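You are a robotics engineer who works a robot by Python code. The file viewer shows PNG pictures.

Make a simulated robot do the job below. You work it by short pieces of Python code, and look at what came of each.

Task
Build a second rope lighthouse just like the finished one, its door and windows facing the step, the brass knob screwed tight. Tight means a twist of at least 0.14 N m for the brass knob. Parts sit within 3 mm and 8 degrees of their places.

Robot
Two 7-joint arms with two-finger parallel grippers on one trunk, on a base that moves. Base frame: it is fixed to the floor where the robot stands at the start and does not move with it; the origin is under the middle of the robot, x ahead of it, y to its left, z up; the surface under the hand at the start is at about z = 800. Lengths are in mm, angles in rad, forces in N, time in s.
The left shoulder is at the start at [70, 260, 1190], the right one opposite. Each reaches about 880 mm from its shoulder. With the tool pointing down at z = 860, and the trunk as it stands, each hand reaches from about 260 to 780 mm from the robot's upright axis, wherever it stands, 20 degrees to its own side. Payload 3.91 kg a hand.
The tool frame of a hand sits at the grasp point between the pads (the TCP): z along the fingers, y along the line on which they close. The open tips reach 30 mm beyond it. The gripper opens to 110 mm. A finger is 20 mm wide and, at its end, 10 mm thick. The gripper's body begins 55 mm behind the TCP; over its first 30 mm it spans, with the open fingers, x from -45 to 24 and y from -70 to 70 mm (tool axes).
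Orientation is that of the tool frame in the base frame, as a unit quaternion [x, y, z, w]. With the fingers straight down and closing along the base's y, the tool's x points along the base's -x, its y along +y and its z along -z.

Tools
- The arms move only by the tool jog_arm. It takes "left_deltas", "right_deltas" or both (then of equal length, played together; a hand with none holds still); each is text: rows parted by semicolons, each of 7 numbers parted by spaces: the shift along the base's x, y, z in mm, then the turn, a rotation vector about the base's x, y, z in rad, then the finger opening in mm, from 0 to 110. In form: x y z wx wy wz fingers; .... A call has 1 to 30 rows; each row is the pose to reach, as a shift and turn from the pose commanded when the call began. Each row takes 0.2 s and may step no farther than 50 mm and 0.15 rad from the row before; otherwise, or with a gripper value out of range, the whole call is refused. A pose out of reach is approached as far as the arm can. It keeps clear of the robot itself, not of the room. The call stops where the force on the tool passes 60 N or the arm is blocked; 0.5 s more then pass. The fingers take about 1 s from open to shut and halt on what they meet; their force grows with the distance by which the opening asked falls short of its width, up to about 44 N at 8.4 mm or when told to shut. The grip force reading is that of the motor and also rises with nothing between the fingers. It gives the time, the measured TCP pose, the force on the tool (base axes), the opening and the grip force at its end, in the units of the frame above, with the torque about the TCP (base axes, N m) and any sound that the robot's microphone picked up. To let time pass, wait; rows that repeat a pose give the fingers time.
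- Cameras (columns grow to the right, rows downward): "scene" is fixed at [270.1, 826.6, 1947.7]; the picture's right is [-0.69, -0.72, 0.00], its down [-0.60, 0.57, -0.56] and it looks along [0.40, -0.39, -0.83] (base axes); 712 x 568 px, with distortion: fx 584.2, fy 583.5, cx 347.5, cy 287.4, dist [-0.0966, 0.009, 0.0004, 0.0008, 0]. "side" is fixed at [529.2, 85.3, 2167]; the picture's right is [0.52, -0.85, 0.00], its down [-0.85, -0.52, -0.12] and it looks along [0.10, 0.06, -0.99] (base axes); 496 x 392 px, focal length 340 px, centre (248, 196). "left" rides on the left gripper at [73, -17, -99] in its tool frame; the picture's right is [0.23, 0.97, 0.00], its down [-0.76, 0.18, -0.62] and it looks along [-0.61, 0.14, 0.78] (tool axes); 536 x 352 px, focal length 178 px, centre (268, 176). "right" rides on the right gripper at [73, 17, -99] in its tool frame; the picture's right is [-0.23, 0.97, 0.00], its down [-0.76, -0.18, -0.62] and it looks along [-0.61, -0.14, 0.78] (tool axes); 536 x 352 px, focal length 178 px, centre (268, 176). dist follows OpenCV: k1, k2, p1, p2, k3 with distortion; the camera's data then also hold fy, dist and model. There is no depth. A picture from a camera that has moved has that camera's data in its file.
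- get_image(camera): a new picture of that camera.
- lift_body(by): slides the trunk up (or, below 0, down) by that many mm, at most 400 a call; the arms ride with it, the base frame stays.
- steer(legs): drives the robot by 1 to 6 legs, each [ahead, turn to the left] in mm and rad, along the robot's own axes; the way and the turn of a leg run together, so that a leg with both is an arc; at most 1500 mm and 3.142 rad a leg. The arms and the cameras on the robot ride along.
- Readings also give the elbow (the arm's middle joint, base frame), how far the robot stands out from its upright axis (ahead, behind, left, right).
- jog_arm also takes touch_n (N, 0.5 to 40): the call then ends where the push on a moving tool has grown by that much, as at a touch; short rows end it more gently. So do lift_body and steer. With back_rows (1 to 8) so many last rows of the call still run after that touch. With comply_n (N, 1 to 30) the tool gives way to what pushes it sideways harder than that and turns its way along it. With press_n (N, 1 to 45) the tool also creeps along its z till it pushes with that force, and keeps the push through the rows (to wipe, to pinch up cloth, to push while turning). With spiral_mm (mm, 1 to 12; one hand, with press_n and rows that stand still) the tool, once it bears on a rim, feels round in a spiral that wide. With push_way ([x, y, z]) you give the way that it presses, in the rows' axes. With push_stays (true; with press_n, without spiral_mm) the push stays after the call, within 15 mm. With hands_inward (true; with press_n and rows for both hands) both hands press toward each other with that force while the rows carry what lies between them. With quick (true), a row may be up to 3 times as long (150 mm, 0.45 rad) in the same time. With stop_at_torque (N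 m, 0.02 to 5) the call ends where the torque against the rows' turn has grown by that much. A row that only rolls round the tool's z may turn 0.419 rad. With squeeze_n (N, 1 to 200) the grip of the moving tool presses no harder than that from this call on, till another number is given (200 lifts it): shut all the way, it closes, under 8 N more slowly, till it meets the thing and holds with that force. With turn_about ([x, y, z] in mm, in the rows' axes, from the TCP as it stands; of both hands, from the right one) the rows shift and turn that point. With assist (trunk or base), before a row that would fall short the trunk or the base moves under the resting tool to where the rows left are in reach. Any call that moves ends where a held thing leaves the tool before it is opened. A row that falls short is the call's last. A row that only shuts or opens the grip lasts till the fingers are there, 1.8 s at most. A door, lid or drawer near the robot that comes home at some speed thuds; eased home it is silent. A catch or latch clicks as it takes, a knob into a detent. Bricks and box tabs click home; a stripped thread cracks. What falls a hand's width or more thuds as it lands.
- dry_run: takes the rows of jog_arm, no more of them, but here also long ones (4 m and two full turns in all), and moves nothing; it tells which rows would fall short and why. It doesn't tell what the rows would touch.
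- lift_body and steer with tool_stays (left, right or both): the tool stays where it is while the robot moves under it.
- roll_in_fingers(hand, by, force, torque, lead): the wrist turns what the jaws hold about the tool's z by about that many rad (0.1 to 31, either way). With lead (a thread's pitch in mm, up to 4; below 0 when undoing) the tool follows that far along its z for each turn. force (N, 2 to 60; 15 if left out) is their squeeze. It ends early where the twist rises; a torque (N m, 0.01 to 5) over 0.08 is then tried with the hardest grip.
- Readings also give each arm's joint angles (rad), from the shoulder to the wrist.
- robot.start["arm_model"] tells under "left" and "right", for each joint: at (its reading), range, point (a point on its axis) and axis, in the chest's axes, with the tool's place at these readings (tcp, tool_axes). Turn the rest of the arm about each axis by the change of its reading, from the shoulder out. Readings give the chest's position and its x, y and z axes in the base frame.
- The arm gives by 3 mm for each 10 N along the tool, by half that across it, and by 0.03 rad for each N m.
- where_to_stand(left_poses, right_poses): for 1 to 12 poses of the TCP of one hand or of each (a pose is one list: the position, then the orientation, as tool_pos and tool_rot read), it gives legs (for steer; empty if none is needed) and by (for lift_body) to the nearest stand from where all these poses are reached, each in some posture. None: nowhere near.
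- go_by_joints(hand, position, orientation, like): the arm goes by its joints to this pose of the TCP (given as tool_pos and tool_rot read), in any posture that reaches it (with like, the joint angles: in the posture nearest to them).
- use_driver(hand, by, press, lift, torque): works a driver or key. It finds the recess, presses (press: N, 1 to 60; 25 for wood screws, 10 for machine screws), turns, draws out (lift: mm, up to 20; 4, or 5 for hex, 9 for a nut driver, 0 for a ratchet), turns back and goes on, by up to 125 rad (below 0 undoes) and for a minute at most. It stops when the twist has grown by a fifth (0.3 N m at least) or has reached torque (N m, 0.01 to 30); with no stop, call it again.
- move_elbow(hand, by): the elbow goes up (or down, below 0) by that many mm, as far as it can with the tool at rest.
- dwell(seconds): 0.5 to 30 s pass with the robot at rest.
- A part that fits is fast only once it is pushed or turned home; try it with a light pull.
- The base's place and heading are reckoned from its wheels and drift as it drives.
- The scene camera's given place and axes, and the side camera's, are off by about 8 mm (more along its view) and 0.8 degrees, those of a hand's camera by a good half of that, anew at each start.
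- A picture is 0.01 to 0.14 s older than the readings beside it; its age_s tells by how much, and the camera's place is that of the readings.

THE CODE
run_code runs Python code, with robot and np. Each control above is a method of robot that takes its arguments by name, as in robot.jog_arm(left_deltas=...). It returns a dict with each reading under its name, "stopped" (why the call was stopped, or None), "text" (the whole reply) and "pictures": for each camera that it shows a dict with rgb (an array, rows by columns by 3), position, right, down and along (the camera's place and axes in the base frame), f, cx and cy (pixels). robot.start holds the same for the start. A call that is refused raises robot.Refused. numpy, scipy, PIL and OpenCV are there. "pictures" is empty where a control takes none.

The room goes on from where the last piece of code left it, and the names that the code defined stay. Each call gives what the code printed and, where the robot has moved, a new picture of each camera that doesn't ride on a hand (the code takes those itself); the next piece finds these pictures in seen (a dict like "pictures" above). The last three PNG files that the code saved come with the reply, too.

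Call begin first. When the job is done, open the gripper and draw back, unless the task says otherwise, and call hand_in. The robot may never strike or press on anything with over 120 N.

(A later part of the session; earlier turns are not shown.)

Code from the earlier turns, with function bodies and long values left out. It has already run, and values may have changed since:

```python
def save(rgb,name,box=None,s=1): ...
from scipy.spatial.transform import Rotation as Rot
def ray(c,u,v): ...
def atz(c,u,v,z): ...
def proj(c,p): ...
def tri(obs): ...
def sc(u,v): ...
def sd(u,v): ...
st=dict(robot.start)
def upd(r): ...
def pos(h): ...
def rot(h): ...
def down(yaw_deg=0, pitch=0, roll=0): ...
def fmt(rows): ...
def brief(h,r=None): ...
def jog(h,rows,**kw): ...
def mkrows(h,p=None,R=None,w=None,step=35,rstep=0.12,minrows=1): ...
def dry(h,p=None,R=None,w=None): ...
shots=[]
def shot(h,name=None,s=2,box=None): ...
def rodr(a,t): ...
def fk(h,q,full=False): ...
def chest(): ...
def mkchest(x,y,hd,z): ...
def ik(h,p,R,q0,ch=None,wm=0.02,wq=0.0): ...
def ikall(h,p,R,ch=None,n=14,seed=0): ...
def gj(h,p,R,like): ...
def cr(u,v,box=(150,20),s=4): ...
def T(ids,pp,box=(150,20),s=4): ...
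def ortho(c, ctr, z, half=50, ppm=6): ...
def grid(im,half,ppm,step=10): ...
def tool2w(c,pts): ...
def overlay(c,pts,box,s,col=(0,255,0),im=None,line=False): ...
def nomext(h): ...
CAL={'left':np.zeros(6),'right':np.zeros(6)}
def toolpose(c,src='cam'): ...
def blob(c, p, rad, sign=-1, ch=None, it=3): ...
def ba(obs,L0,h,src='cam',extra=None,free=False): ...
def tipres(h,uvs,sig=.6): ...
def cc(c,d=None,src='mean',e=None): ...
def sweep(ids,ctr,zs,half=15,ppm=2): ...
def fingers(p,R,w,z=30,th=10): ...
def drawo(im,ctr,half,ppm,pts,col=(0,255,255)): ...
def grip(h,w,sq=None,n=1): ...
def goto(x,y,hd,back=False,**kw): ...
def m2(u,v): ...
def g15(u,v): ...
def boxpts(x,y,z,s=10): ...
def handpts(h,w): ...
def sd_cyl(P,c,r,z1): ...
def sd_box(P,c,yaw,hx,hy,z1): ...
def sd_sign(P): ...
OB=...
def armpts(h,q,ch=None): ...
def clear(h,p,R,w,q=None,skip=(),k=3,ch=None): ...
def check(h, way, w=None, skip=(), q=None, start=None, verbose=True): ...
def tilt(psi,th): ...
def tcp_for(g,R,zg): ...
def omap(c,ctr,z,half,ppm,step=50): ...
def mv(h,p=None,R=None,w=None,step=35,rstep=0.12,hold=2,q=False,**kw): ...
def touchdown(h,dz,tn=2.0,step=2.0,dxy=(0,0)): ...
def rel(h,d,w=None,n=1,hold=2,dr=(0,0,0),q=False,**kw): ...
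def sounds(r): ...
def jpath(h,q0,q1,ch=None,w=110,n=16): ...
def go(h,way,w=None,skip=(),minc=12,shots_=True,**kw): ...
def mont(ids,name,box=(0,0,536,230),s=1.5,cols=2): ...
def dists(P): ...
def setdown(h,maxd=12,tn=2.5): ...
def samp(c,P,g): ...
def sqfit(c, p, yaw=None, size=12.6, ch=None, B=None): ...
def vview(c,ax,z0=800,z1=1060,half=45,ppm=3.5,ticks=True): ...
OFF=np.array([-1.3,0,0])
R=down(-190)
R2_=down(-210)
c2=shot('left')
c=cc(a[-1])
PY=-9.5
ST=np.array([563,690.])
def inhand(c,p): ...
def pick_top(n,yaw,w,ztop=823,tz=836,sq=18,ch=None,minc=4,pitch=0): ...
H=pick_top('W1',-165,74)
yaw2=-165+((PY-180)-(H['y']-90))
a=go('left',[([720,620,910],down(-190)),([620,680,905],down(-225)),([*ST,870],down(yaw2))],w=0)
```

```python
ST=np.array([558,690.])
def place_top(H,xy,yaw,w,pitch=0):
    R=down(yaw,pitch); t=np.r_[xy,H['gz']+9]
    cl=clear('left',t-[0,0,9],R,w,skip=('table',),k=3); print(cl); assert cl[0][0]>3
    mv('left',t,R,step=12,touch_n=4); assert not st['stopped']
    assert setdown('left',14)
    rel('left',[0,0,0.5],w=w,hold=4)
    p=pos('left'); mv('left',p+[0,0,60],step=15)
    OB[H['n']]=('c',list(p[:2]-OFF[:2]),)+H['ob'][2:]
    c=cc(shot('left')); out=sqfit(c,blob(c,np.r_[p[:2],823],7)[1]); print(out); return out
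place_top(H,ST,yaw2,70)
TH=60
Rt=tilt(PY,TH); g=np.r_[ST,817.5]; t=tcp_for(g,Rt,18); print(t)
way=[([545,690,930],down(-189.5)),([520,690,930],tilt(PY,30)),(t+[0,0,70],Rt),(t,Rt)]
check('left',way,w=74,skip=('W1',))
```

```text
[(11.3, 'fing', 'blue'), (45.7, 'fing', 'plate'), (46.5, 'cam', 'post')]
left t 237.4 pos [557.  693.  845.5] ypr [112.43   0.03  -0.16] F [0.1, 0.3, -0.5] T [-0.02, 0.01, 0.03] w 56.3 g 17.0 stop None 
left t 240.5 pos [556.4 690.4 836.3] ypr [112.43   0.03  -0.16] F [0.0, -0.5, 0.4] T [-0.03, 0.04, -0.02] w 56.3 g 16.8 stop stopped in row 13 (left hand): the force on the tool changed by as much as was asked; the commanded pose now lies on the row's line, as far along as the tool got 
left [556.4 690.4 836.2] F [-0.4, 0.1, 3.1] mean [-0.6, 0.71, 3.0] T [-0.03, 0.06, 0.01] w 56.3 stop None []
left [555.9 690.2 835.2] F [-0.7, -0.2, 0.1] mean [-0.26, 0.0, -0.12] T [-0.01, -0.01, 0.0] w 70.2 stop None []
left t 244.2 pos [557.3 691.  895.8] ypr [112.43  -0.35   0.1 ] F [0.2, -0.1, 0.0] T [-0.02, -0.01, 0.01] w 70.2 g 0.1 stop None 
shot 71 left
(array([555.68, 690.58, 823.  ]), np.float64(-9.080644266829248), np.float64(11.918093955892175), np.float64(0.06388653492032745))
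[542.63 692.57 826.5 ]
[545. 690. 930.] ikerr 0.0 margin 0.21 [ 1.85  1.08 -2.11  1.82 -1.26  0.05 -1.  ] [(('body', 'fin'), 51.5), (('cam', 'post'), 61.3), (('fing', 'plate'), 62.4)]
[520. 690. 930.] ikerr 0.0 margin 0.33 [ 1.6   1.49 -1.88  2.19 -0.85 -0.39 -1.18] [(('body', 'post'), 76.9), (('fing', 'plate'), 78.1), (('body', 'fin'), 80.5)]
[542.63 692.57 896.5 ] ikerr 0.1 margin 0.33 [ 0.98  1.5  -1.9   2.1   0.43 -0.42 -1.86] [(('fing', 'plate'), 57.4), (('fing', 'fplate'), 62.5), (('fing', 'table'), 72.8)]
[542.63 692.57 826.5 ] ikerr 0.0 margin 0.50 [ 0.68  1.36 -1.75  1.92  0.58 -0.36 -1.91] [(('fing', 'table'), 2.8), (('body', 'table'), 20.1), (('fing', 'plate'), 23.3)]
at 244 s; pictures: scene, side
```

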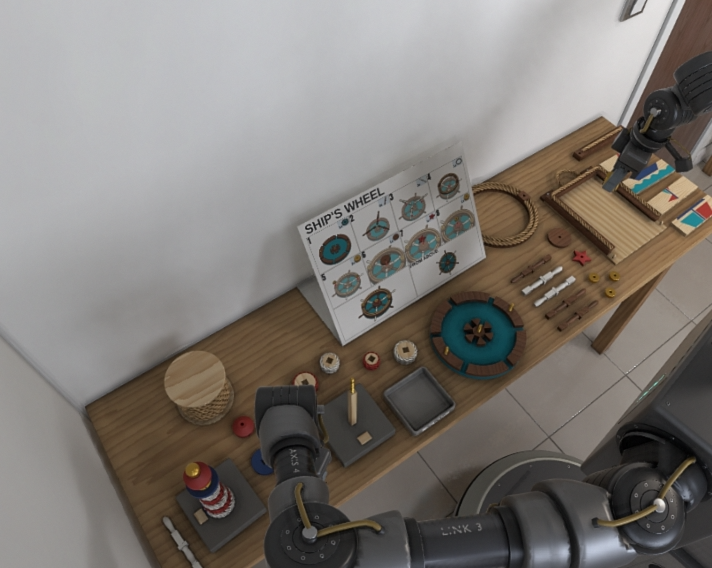

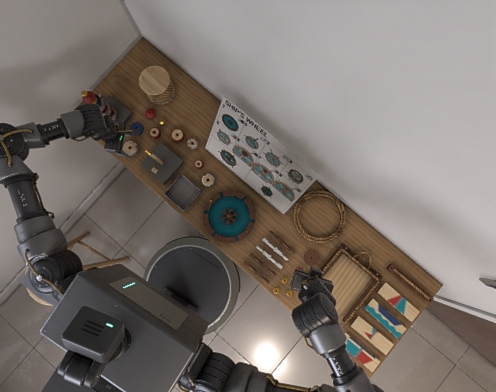

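```python
OB['W1']=('c',[557,690.6],29,826)
a=go('left',[([545,690,930],down(-189.5))],shots_=False)
r=upd(robot.lift_body(by=70)); print(st['chest position'])
POST=np.array([571,544.])
way=[([525,690,980],tilt(PY,30)),([520,690,960],Rt),(tcp_for([555,660,1065],Rt,18),Rt),(tcp_for([*POST,1065],Rt,18),Rt)]
a=go('left',way)
mont(a,'a.png'); print(st['chest position'])
```

```text
[545. 690. 930.] ikerr 0.0 margin 0.21 [ 1.85  1.08 -2.11  1.82 -1.26  0.05 -1.  ] [(('fing', 'W1'), 46.9), (('body', 'fin'), 51.5), (('cam', 'post'), 61.3)]
left t 246.4 pos [543.  691.4 929.6] ypr [170.71   0.23  -0.02] F [0.1, 0.1, -0.1] T [-0.03, -0.02, 0.01] w 70.2 g 0.1 stop None 
[1.812, 1.1, -2.042, 1.829, -1.293, 0.038, -1.007] [351.9, 812.5, 1258.7]
[77.5, 231.5, 1297.5]
[525. 690. 980.] ikerr 0.0 margin 0.36 [ 1.51  1.47 -1.87  2.14 -0.77 -0.41 -1.23] [(('body', 'post'), 78.2), (('body', 'fin'), 78.8), (('fing', 'post'), 88.1)]
[520. 690. 960.] ikerr 0.1 margin 0.34 [ 0.89  1.52 -1.9   2.13  0.53 -0.41 -1.93] [(('fing', 'post'), 91.4), (('fing', 'fin'), 98.9), (('body', 'post'), 105.5)]
[ 539.63  662.57 1074.  ] ikerr 0.0 margin 0.16 [ 0.93  1.65 -1.46  2.35  0.   -0.57 -1.64] [(('fing', 'post'), 66.0), (('fing', 'fin'), 103.8), (('body', 'post'), 108.7)]
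[ 555.63  546.57 1074.  ] ikerr 0.1 margin 0.02 [ 0.98  1.32 -1.38  2.49 -0.25 -1.03 -1.46] [(('fing', 'post'), 16.3), (('body', 'post'), 80.5), (('arm', 'lwall'), 111.7)]
left t 249.5 pos [525.5 688.2 980. ] ypr [170.56  30.24  -0.17] F [0.0, 0.0, 0.3] T [0.02, -0.02, 0.0] w 70.2 g 0.2 stop None 
shot 72 left
left t 251.0 pos [520.  692.5 960.5] ypr [170.15  59.81  -0.11] F [0.7, -0.4, 0.4] T [0.01, -0.03, 0.01] w 70.2 g 0.0 stop None 
shot 73 left
left t 252.5 pos [ 538.7  661.2 1076.1] ypr [170.9   59.82   0.06] F [-0.5, 0.2, -0.1] T [-0.02, 0.04, 0.0] w 70.2 g 0.0 stop None 
shot 74 left
left t 254.0 pos [ 553.9  545.9 1070.4] ypr [170.91  60.25   0.56] F [0.0, -0.1, 0.3] T [0.0, -0.01, 0.0] w 70.2 g 0.0 stop None 
shot 75 left
[1.354, 1.312, -1.929, 2.489, 0.098, -1.028, -1.642] [272.0, 845.9, 1258.6]
[77.8, 231.0, 1297.1]
at 254 s; pictures: scene, side, a.png
```

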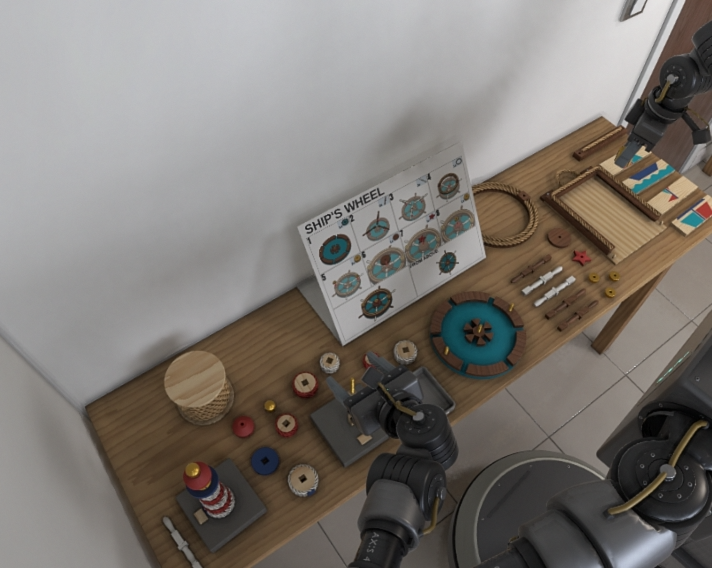

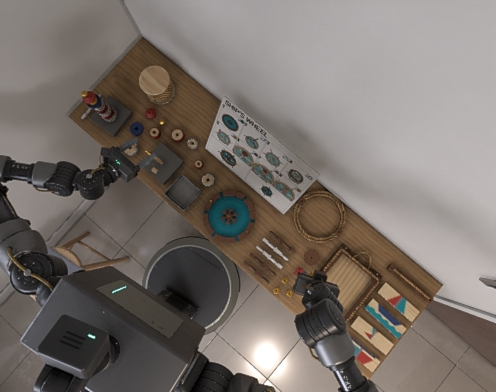

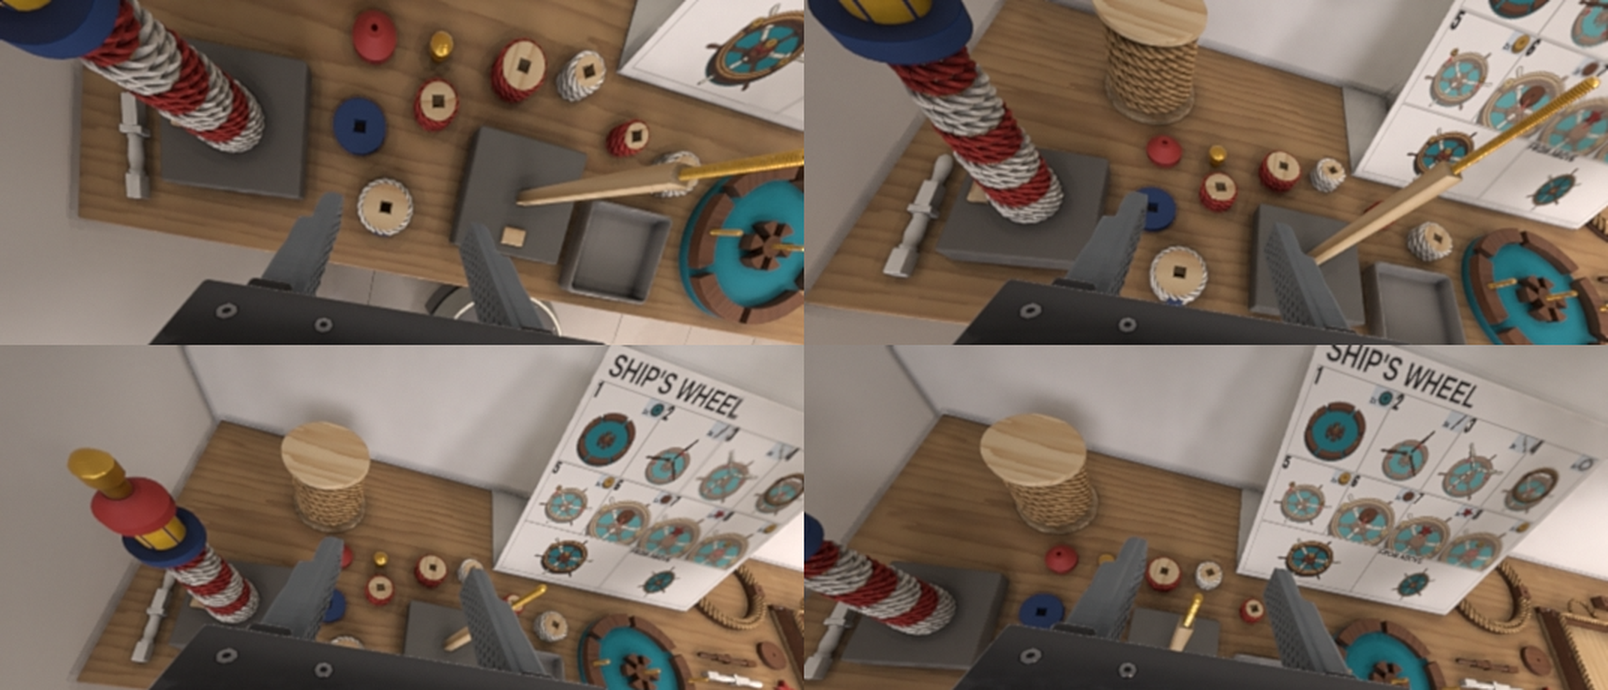

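```python
r=upd(robot.lift_body(by=50)); print(st['chest position'])
way=[(tcp_for([*POST,z],Rt,18),Rt) for z in (1055,1025,995,965,920,880)]
ps=go('left',way,minc=12)
mont(ps,'a.png',(170,40,370,220),2.6,3)
```

```text
[78.1, 230.9, 1349.3]
[ 555.63  546.57 1064.  ] ikerr 0.1 margin 0.13 [ 0.96  1.24 -1.79  2.39  0.53 -0.95 -2.06] [(('fing', 'post'), 27.2), (('body', 'post'), 75.5), (('wrist', 'post'), 107.1)]
[ 555.63  546.57 1034.  ] ikerr 0.0 margin 0.19 [ 0.8   1.2  -1.7   2.32  0.62 -0.9  -2.15] [(('fing', 'post'), 26.0), (('body', 'post'), 60.5), (('wrist', 'post'), 90.5)]
[ 555.63  546.57 1004.  ] ikerr 0.0 margin 0.27 [ 0.68  1.16 -1.64  2.25  0.66 -0.84 -2.2 ] [(('fing', 'post'), 26.0), (('body', 'post'), 45.7), (('wrist', 'post'), 78.8)]
[555.63 546.57 974.  ] ikerr 0.0 margin 0.35 [ 0.59  1.12 -1.6   2.17  0.69 -0.78 -2.23] [(('fing', 'post'), 26.0), (('body', 'post'), 41.9), (('cam', 'post'), 62.3)]
[555.63 546.57 929.  ] ikerr 0.0 margin 0.48 [ 0.51  1.05 -1.57  2.04  0.71 -0.7  -2.23] [(('fing', 'post'), 26.0), (('cam', 'post'), 37.5), (('body', 'post'), 41.9)]
[555.63 546.57 889.  ] ikerr 0.0 margin 0.60 [ 0.45  0.99 -1.54  1.91  0.72 -0.62 -2.22] [(('fing', 'post'), 26.0), (('cam', 'post'), 34.0), (('fing', 'plate'), 39.3)]
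left t 256.5 pos [ 555.2  546.  1065. ] ypr [170.34  59.82   0.  ] F [0.3, 0.0, 0.3] T [-0.02, -0.01, -0.01] w 70.2 g 0.1 stop None 
shot 76 left
left t 257.4 pos [ 553.8  546.9 1035.3] ypr [170.17  60.29  -0.93] F [-0.5, 0.8, 0.5] T [-0.01, 0.0, 0.0] w 70.2 g 0.0 stop None 
shot 77 left
left t 258.0 pos [ 557.7  546.2 1003.2] ypr [170.46  59.99   0.45] F [-0.7, -0.1, -0.1] T [0.01, 0.0, -0.01] w 70.2 g 0.0 stop None 
shot 78 left
left t 258.9 pos [555.5 546.5 974.3] ypr [170.99  59.98   0.23] F [0.0, -0.5, -0.1] T [0.01, -0.02, -0.01] w 70.2 g 0.1 stop None 
shot 79 left
left t 259.8 pos [553.4 546.2 927.9] ypr [171.02  60.     0.52] F [-0.4, -0.5, -0.4] T [-0.01, 0.06, -0.01] w 70.2 g 0.1 stop None 
shot 80 left
left t 260.7 pos [557.2 546.4 887.6] ypr [169.66  60.27  -0.43] F [0.4, 0.2, 0.1] T [-0.04, 0.03, -0.01] w 70.2 g 0.1 stop None 
shot 81 left
[0.675, 0.977, -1.885, 1.899, 0.855, -0.649, -2.145] [294.2, 786.1, 1156.7]
at 261 s; pictures: scene, side, a.png
```

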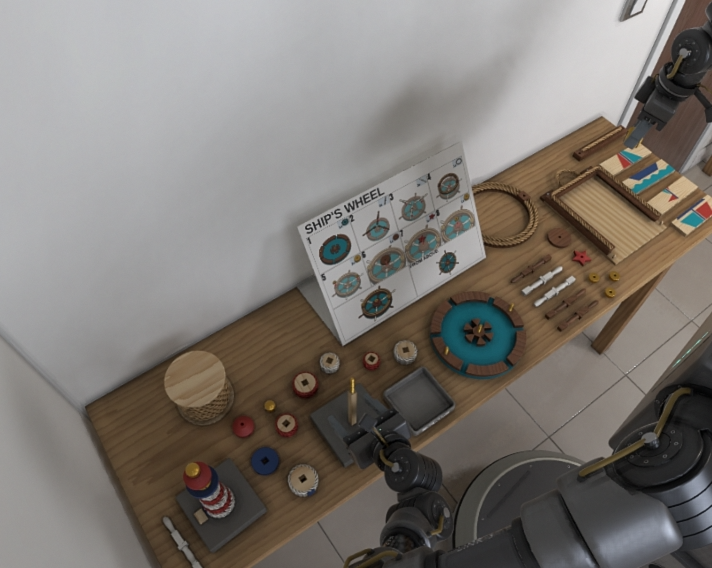

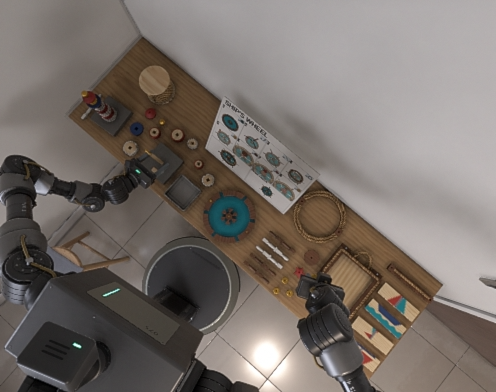

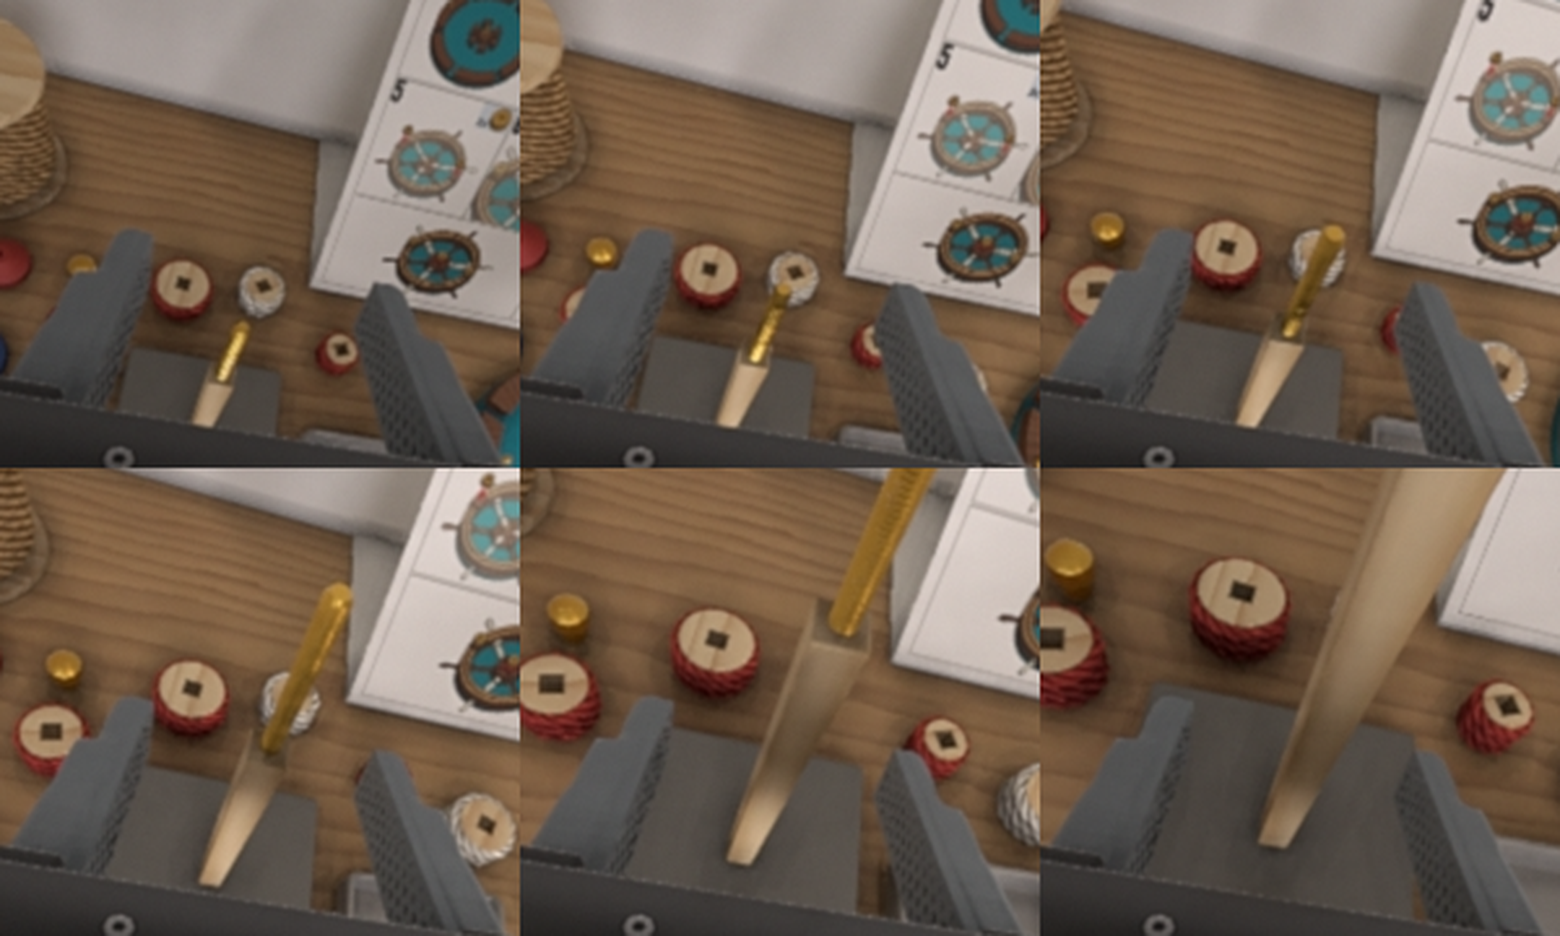

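```python
def mt(u,v,k): return (170+((u-520*(k%3))+.5)/2.6-.5,40+((v-468*(k//3))+.5)/2.6-.5)
tipobs=[(cc(ps[0]),*mt(243,328,0)),(cc(ps[1]),*mt(785,288,1)),(cc(ps[2]),*mt(1333,236,2)),(cc(ps[3]),*mt(338,595,3)),(cc(73),*g15(1593,83)),(cc(74),*g15(541,591))]
TIP,e=tri(tipobs); print(TIP,e)
save(np.vstack([np.hstack([grid(ortho(cc(i),[571.5,544],977,15,12),15,12,5) for i in (77,78,79,80)]),np.hstack([grid(ortho(cc(i),[571.5,544],TIP[2],15,12),15,12,5) for i in (76,77,78,79)]),np.hstack([grid(ortho(cc(i),[571.5,544],826,15,12),15,12,5) for i in (79,80,81,55)])]),'a.png')
```

```text
[ 571.45  543.73 1032.06] [1.23 1.35 0.42 0.79 0.62 2.41]
at 261 s; pictures: a.png
```

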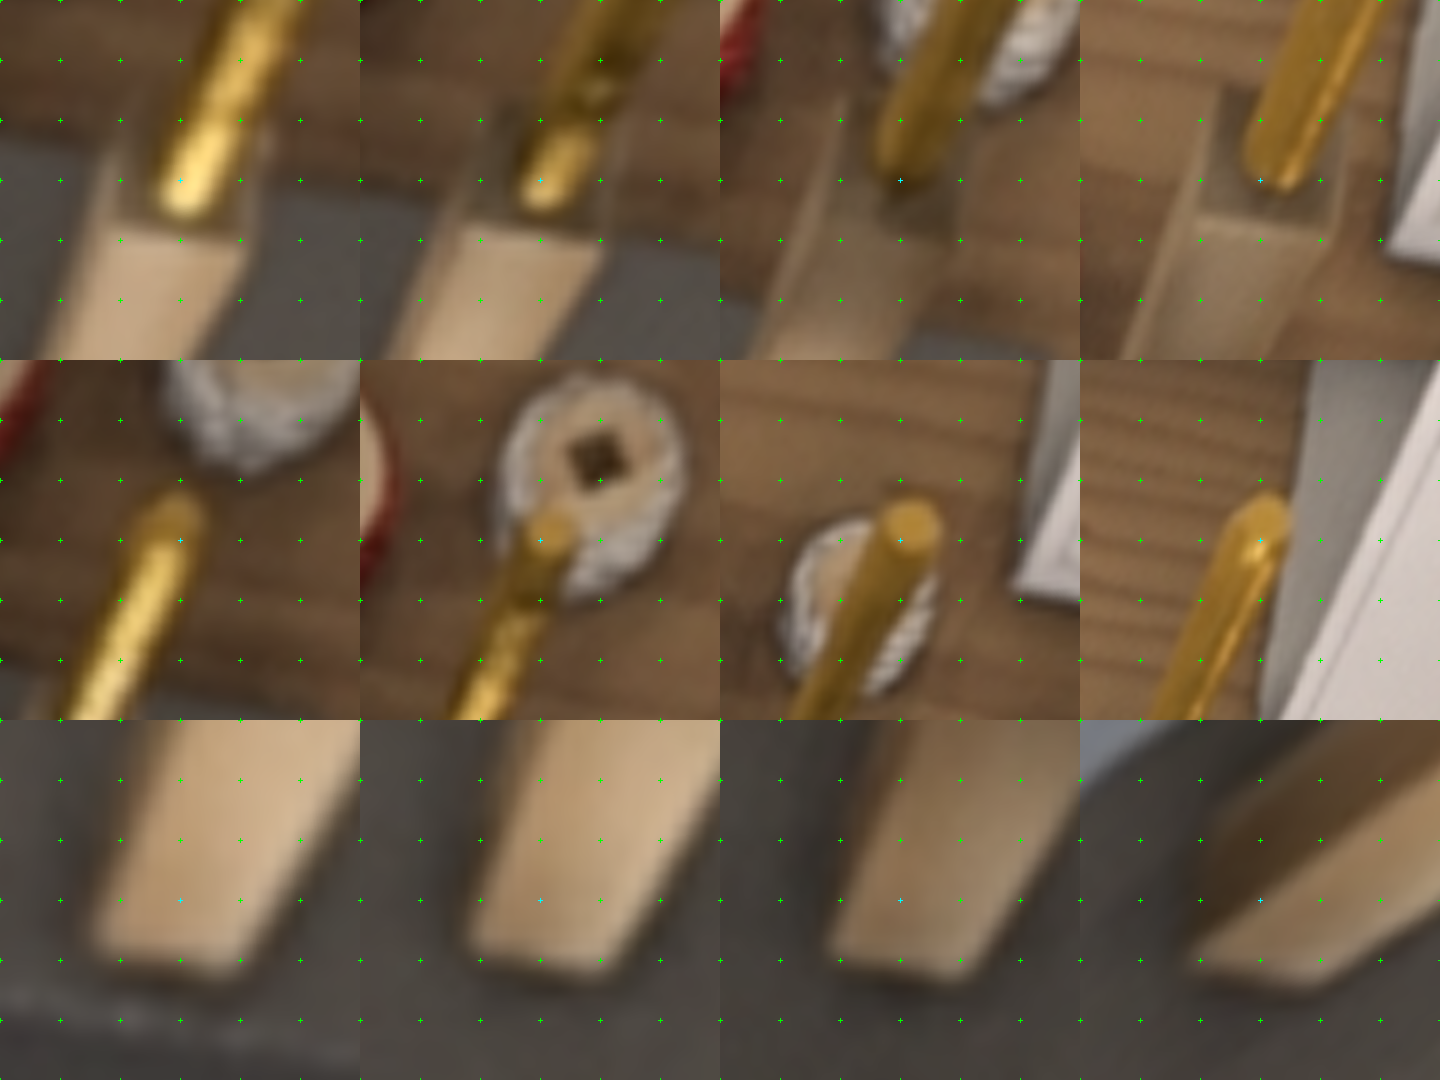

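```python
POST=np.array([571.5,543.8]); EX=np.array([np.cos(np.radians(PY)),np.sin(np.radians(PY)),0]); EY=np.array([-EX[1],EX[0],0])
ZG=16  # grip point along tool z
def stage_view(n,w):
    g=np.r_[np.array(OB[n][1])+OFF[:2],818.5]; t=tcp_for(g,Rt,ZG)
    return t
t=stage_view('W1',74)
a=go('left',[(pos('left')-60*EX+[0,0,10],Rt),(t-40*EX+[0,0,70],Rt),(t+[0,0,45],Rt)],w=76)
c=cc(a[-1]); p,y,s,e=sqfit(c,blob(c,np.r_[OB['W1'][1],823],7)[1]); print(p,y,s,e)
t=tcp_for(np.r_[p[:2],819.5],Rt,ZG); print(clear('left',t,Rt,76,np.array(st['left_joint angles']),skip=('W1',),k=4))
mv('left',t,Rt,step=8,touch_n=3.5)
c=cc(shot('left','a.png',4,(170,40,370,220))); p,y,s,e=sqfit(c,p,y); print(p,y,s,e,inhand(c,p),c['tp'])
```

```text
[498.02 556.3  897.6 ] ikerr 0.0 margin 0.47 [ 0.39  1.05 -1.67  2.05  0.95 -0.59 -2.36] [(('fing', 'post'), 31.0), (('fing', 'plate'), 42.9), (('fing', 'tray'), 56.7)]
[502.58 699.49 896.5 ] ikerr 0.0 margin 0.50 [ 0.27  1.3  -1.46  1.83  0.69 -0.26 -2.  ] [(('fing', 'post'), 38.6), (('fing', 'W1'), 47.1), (('fing', 'plate'), 47.3)]
[542.03 692.89 871.5 ] ikerr 0.0 margin 0.82 [ 0.32  1.2  -1.41  1.7   0.58 -0.25 -1.96] [(('fing', 'W1'), 23.9), (('fing', 'plate'), 39.1), (('fing', 'fplate'), 45.2)]
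left t 261.9 pos [498.3 558.1 899.4] ypr [170.54  59.56  -0.12] F [-0.2, 0.5, -0.6] T [0.0, 0.0, -0.03] w 76.2 g 0.0 stop None 
shot 82 left
left t 263.6 pos [501.5 696.6 896.1] ypr [170.91  59.99   0.32] F [0.3, -0.2, 0.0] T [-0.01, 0.03, 0.01] w 76.2 g 0.1 stop None 
shot 83 left
left t 264.6 pos [543.8 694.3 872.1] ypr [170.98  60.08   0.22] F [-0.5, -0.1, -0.9] T [0.01, -0.03, 0.0] w 76.2 g 0.1 stop None 
shot 84 left
[0.665, 1.189, -1.909, 1.67, 0.742, -0.3, -1.854] [252.2, 827.2, 1210.2]
[557.96 691.12 823.  ] -9.594835296037818 12.109831541538625 0.12976337315292533
[(3.8, 'fing', 'table'), (20.0, 'body', 'table'), (23.4, 'fing', 'plate'), (27.9, 'fing', 'fplate')]
left t 266.9 pos [542.7 692.4 826.9] ypr [169.62  60.36  -0.73] F [-0.1, 0.0, 0.2] T [-0.02, 0.04, -0.01] w 76.2 g 0.2 stop None 
shot 85 left
[556.13 690.18 823.  ] -9.07181944119412 12.206675555213184 0.06154343643659822 [ 2.91 -0.2  12.75] [543.76 692.09 826.78]
at 267 s; pictures: scene, side, a.png
```

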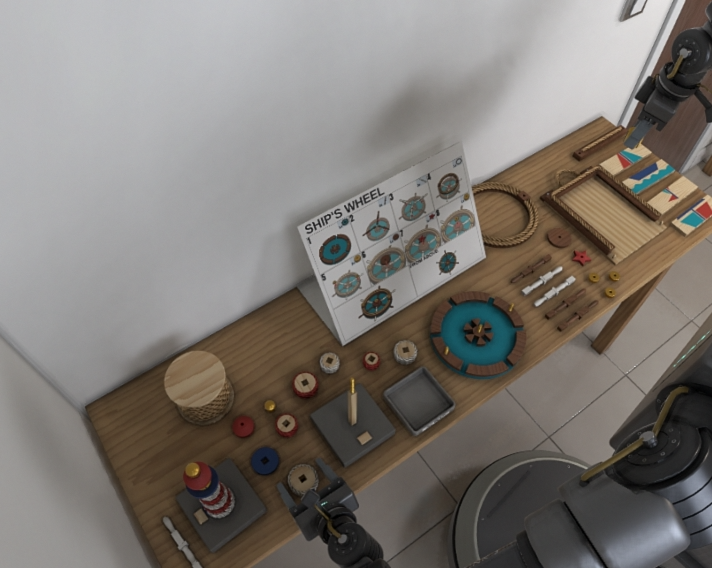

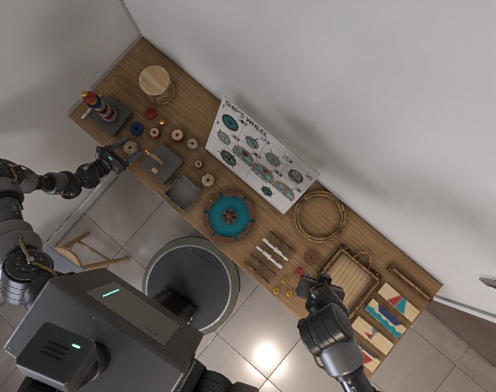

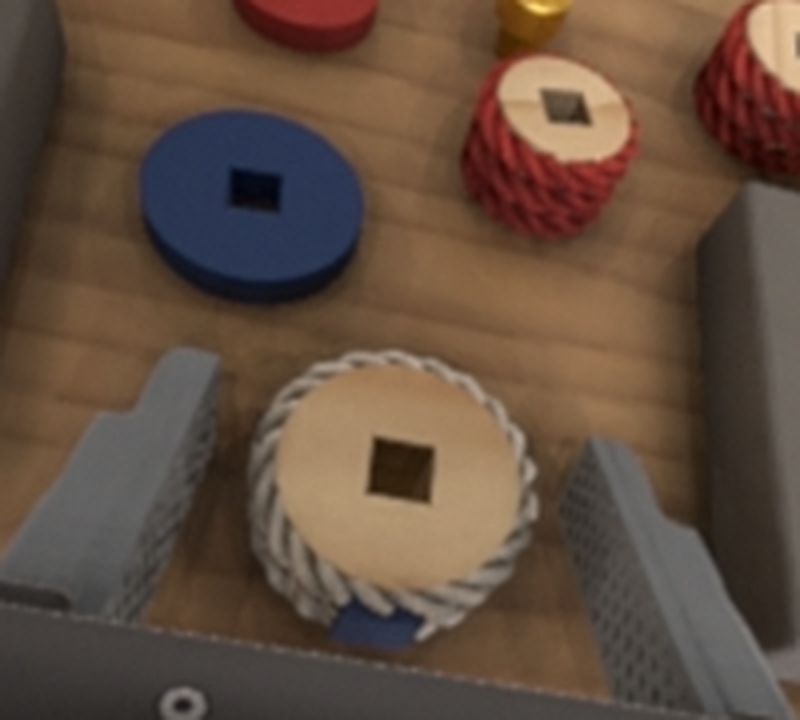

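```python
def tcam(c):
    # the camera in a level frame that rides with the tool: origin TCP, axes as the base's when the tool is at Rref
    if isinstance(c,(int,np.integer)): c=shots[c]
    t,Rc=nomext(c['h']); d=CAL[c['h']]; M=Rot.from_rotvec(d[3:]).as_matrix()@Rc; Q=Rref.as_matrix()
    o=dict(c); o.update(position=Q@(t+d[:3]),right=Q@M[:,0],down=Q@M[:,1],along=Q@M[:,2]); return o
def meanrot(cs): return Rot.concatenate([c['tR'] for c in cs]).mean()
c0=c
grip('left',0,20,2); c=cc(shot('left')); Rref=meanrot([c0,c]); gz=(c0['tp'][2]+c['tp'][2])/2
hz=823.3-gz
ph,yh,s,e=sqfit(tcam(c),np.r_[(p-c0['tp'])[:2],hz],y); print('in hand',ph,yh,s,e)
obW=OB.pop('W1')
rel('left',[0,0,40],n=4)
c=shot('left'); print('lifted',sqfit(tcam(c),ph,yh))
way=[(np.r_[pos('left')[:2],1000],Rref),(np.r_[POST-ph[:2]+np.array([0,60]),1072],Rref),(np.r_[POST-ph[:2],1072],Rref)]
a=go('left',way,w=0)
print('above',sqfit(tcam(a[-1]),ph,yh))
mont([c['id']]+a,'a.png',(170,40,370,220),3,2)
```

```text
left t 268.7 pos [543.2 692.6 827.4] ypr [169.54  60.36  -0.64] F [-0.4, 0.3, -0.6] T [0.04, -0.03, -0.03] w 56.8 g 16.6 stop None 
shot 86 left
in hand [12.62 -2.48 -3.42] -8.739677079632804 12.25304330447066 0.056484565234633216
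left [543.5 693.  867.6] F [0.3, 1.0, -1.3] mean [-0.01, -0.46, 0.18] T [-0.01, 0.02, -0.01] w 56.8 stop None []
shot 87 left
lifted (array([12.75, -2.48, -3.42]), np.float64(-9.716729769576649), np.float64(12.177408236704405), np.float64(0.12709611316991815))
[ 543.5  693.  1000. ] ikerr 0.0 margin 0.47 [ 0.59  1.47 -1.54  2.05  0.45 -0.39 -1.9 ] [(('fing', 'table'), 77.1), (('fing', 'blue'), 81.2), (('body', 'plate'), 87.1)]
[ 558.88  606.28 1072.  ] ikerr 0.0 margin 0.19 [ 0.66  1.41 -1.35  2.32  0.21 -0.75 -1.86] [(('fing', 'post'), 43.0), (('body', 'post'), 83.5), (('arm', 'lwall'), 114.7)]
[ 558.88  546.28 1072.  ] ikerr 0.0 margin 0.12 [ 0.61  1.24 -1.28  2.39  0.26 -0.97 -1.99] [(('fing', 'post'), 14.5), (('body', 'post'), 76.5), (('wrist', 'post'), 109.6)]
left t 271.5 pos [542.6 692.1 998.9] ypr [169.77  60.21  -0.5 ] F [-0.6, -0.4, -0.4] T [-0.03, 0.0, 0.01] w 56.8 g 17.0 stop None 
shot 88 left
left t 272.8 pos [ 558.2  606.3 1070.9] ypr [169.65  60.2   -0.7 ] F [-0.4, 0.2, -0.3] T [-0.02, -0.01, 0.01] w 56.8 g 16.9 stop None 
shot 89 left
left t 274.0 pos [ 559.5  548.6 1073.3] ypr [169.73  60.46  -0.55] F [-0.2, -0.2, 0.1] T [-0.02, -0.03, 0.02] w 56.8 g 16.4 stop None 
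shot 90 left
[0.998, 1.258, -1.773, 2.395, 0.443, -0.96, -1.993] [273.7, 836.5, 1262.8]
above (array([12.86, -2.52, -3.42]), np.float64(-10.447921849991534), np.float64(11.954717835815115), np.float64(0.3335215235378954))
at 274 s; pictures: scene, side, a.png
```

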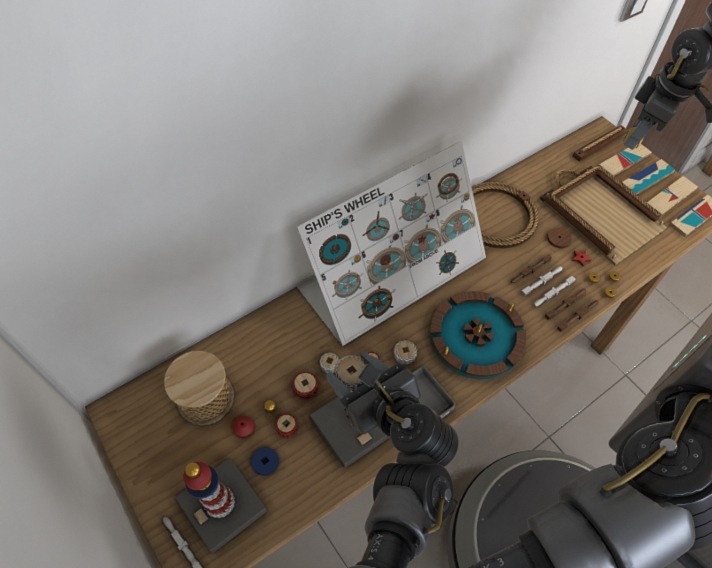

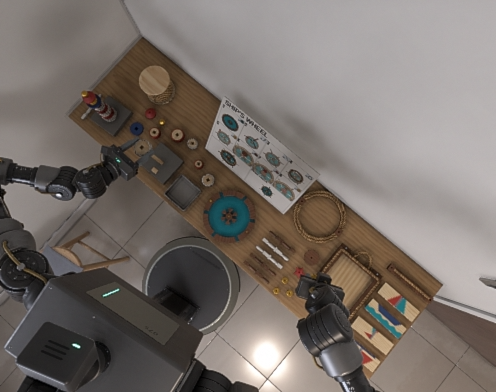

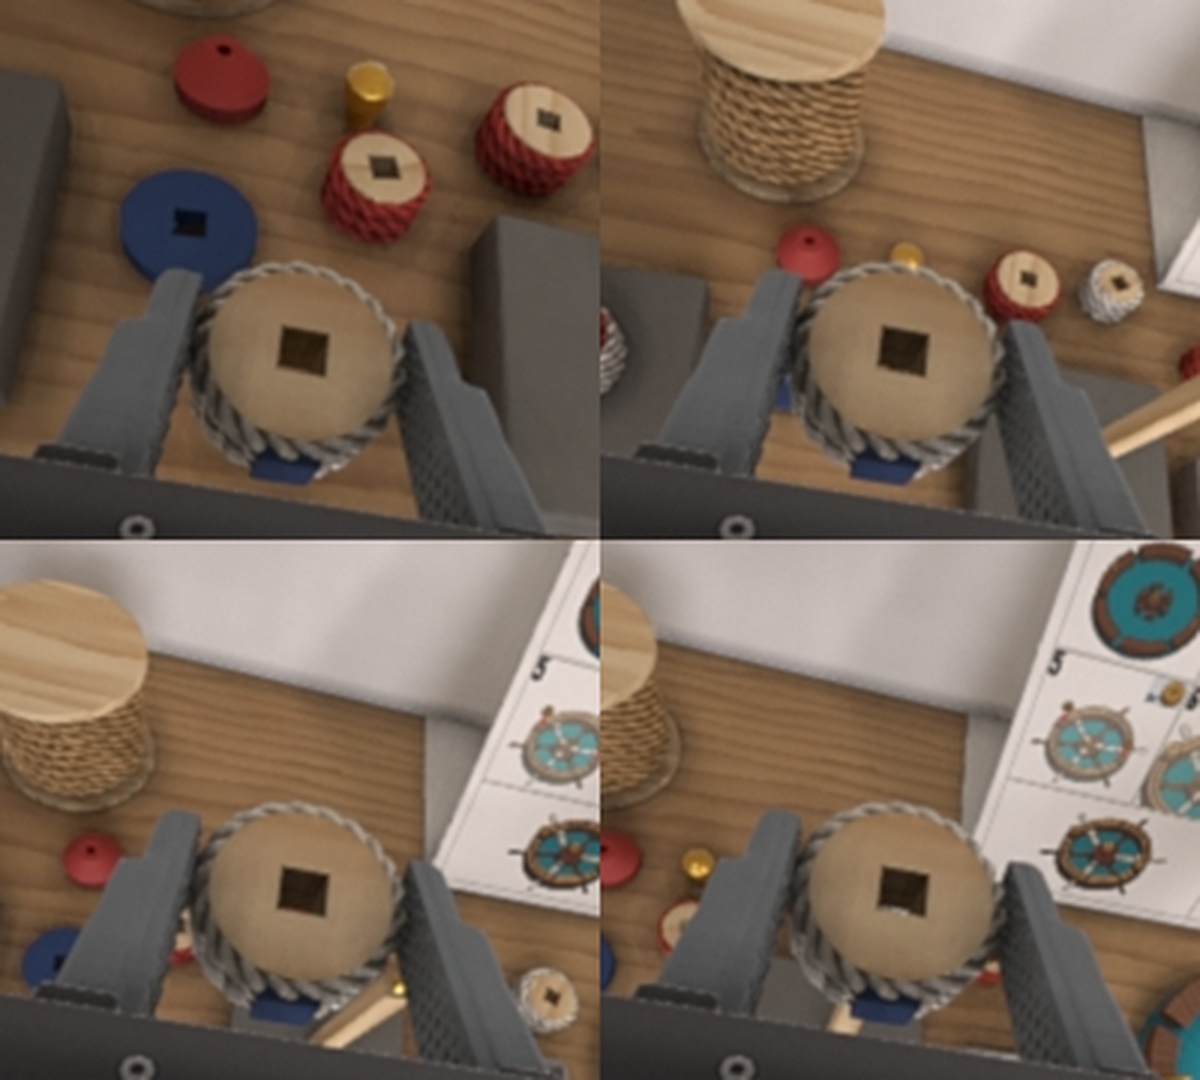

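```python
c=cc(a[-1]); off=POST-ph[:2]-c['tp'][:2]; print(off)
rel('left',[off[0]*.7,off[1]*.7,-8],n=2)
r=touchdown('left',22,3,2.0)
if not r['stopped']:
    r=touchdown('left',pos('left')[2]-1011,3,4.0)
rel('left',[0,0,0],hold=3)
c=shot('left'); cw=cc(c); tc=tcam(c); print(cw['tp'],(cw['tR']*Rref.inv()).as_rotvec(degrees=True))
ztip=1032.3-cw['tp'][2]
save(np.hstack([grid(ortho(tc,ph,ph[2],15,16),15,16,5),grid(ortho(tc,ph,ztip,15,16),15,16,5)]),'a.png')
```

```text
[-0.42 -1.7 ]
left [ 559.5  547.3 1064.7] F [0.0, 0.3, -0.6] mean [0.13, 0.57, -0.79] T [0.01, -0.02, 0.02] w 56.8 stop None []
left t 277.6 pos [ 560.4  546.5 1043.7] ypr [169.74  60.37  -0.53] F [-0.3, 0.5, -0.2] T [0.01, 0.0, -0.01] w 56.8 g 16.7 stop None 
left t 279.8 pos [ 559.2  546.1 1010.6] ypr [169.85  60.37  -0.33] F [-0.3, -0.9, -0.2] T [0.0, 0.0, -0.01] w 56.8 g 16.4 stop None 
left [ 559.4  546.  1010.8] F [0.1, 0.5, -0.3] mean [0.01, 0.17, -0.62] T [0.0, 0.04, -0.02] w 56.8 stop None []
shot 91 left
[ 559.92  545.95 1010.48] [-0.12  0.01 -0.02]
at 281 s; pictures: scene, side, a.png
```

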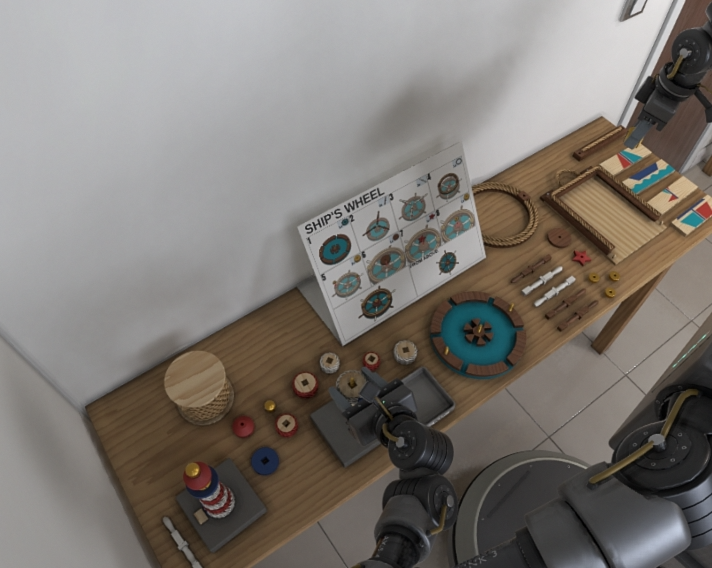

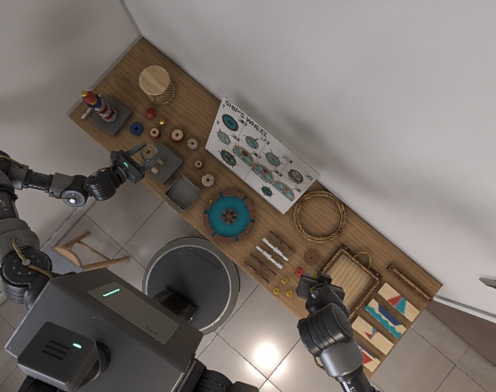

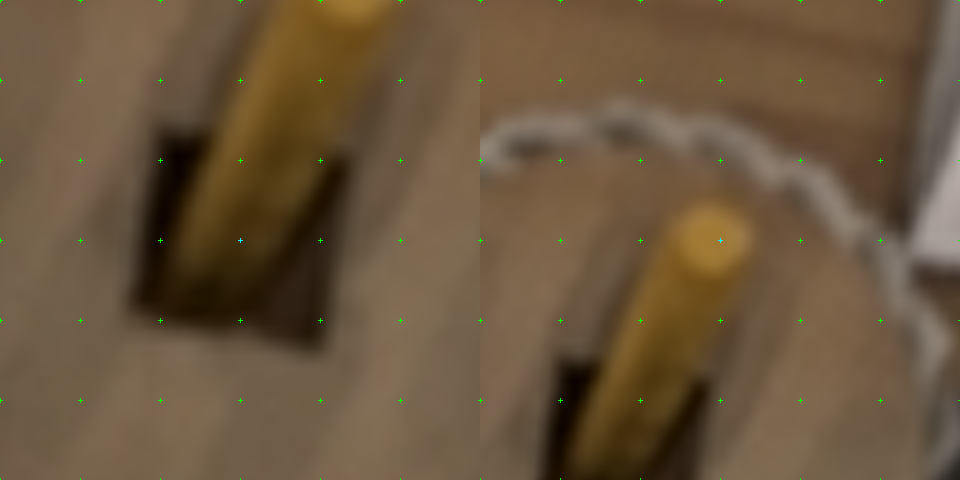

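```python
rel('left',[0,0.45,-2],hold=2)
r=touchdown('left',18,3,1.0)
r=rel('left',[0,0,0],hold=3)
c=shot('left','a.png',4,(170,40,370,220))
```

```text
left [ 560.8  545.9 1009.3] F [-0.1, 0.3, -0.8] mean [0.44, 0.51, -0.71] T [0.0, -0.04, 0.03] w 56.8 stop None []
left t 285.3 pos [559.6 548.1 989.8] ypr [169.64  60.47  -0.46] F [-0.7, 0.2, -1.1] T [-0.05, 0.03, 0.0] w 56.8 g 17.2 stop None 
left [559.6 548.1 989.8] F [-0.6, 0.0, -0.7] mean [-0.83, -0.18, -0.1] T [-0.03, 0.0, 0.02] w 56.8 stop None []
shot 92 left
at 286 s; pictures: scene, side, a.png
```

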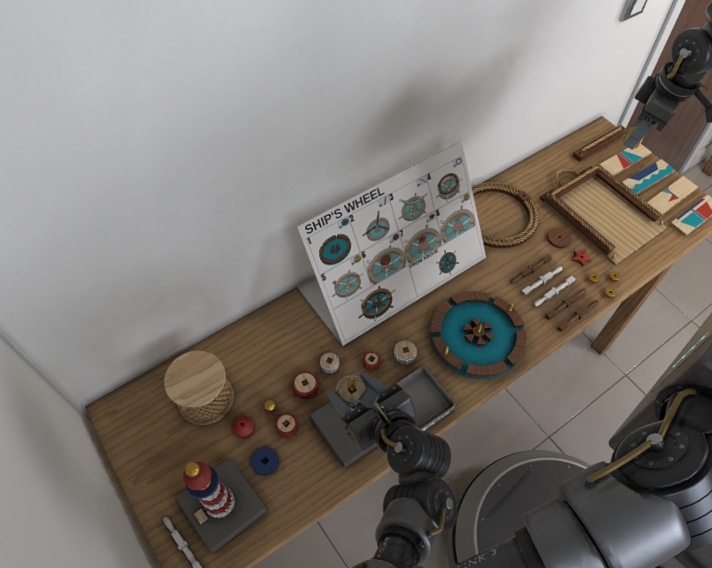

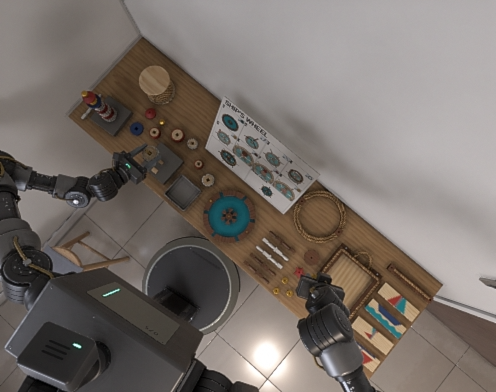

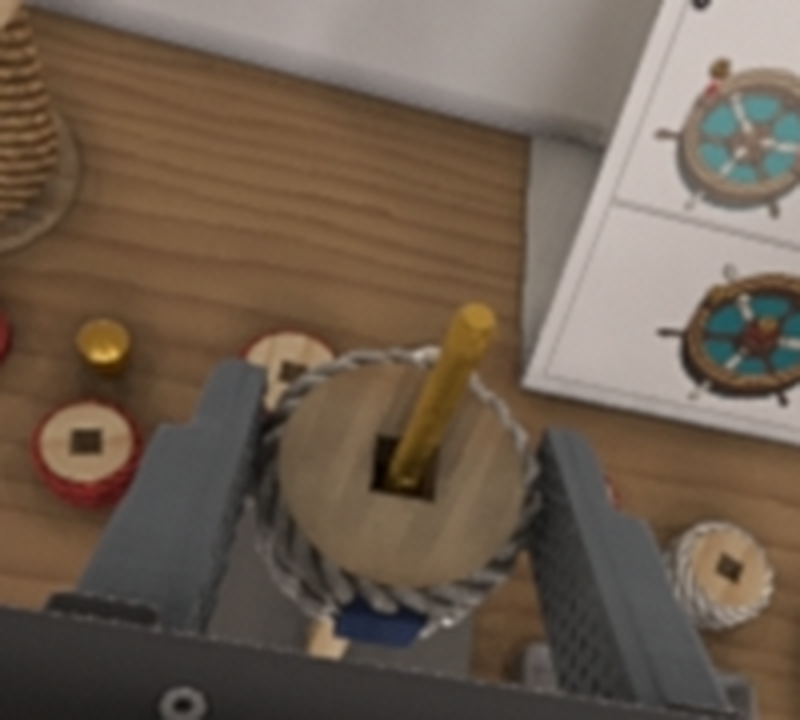

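```python
def slide(h,zend,seg=24):
    for k in range(14):
        dz=min(seg,pos(h)[2]-zend)
        if dz<1.5: return True
        r=rel(h,[0,0,-dz],n=int(np.ceil(dz/4)),hold=3,touch_n=4)
        if r['stopped']:
            r=rel(h,[0,0,0],hold=3)
        F=np.array(r.get(h+'_mean force') or st[h+'_force'])
        if np.hypot(*F[:2])>1.2: rel(h,[F[0]*.15,F[1]*.15,0],hold=3)
        if F[2]>5: print('axial force'); return False
    return False
ok=slide('left',862)
c=shot('left','a.png',3,(130,20,410,230))
```

```text
left [559.  546.2 967. ] F [-0.5, 0.8, -0.8] mean [0.24, 0.07, -0.28] T [0.0, 0.01, 0.01] w 56.8 stop None []
left [559.2 546.1 941.8] F [-0.5, -0.2, 0.6] mean [-0.33, 0.51, -0.39] T [0.01, 0.03, 0.0] w 56.8 stop None []
left [560.1 546.8 918.2] F [-0.5, -0.4, -0.4] mean [-0.48, 0.18, -0.26] T [0.0, 0.0, 0.02] w 56.8 stop None []
left [558.7 547.6 894.5] F [-0.3, 0.6, -0.7] mean [-0.27, -0.38, -0.53] T [0.0, 0.0, 0.01] w 56.8 stop None []
left [560.  546.3 871.3] F [0.1, -0.7, -0.8] mean [-0.5, -0.15, -0.3] T [-0.01, 0.06, -0.01] w 56.8 stop None []
left [559.7 548.3 862.2] F [-2.0, -0.3, -0.2] mean [-1.56, -0.15, -0.14] T [0.02, 0.04, -0.03] w 56.8 stop None []
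left [559.7 548.3 862.2] F [-1.8, -0.8, 0.6] mean [-1.83, -0.04, -0.71] T [-0.02, 0.01, -0.05] w 56.8 stop None []
shot 93 left
at 298 s; pictures: scene, side, a.png
```

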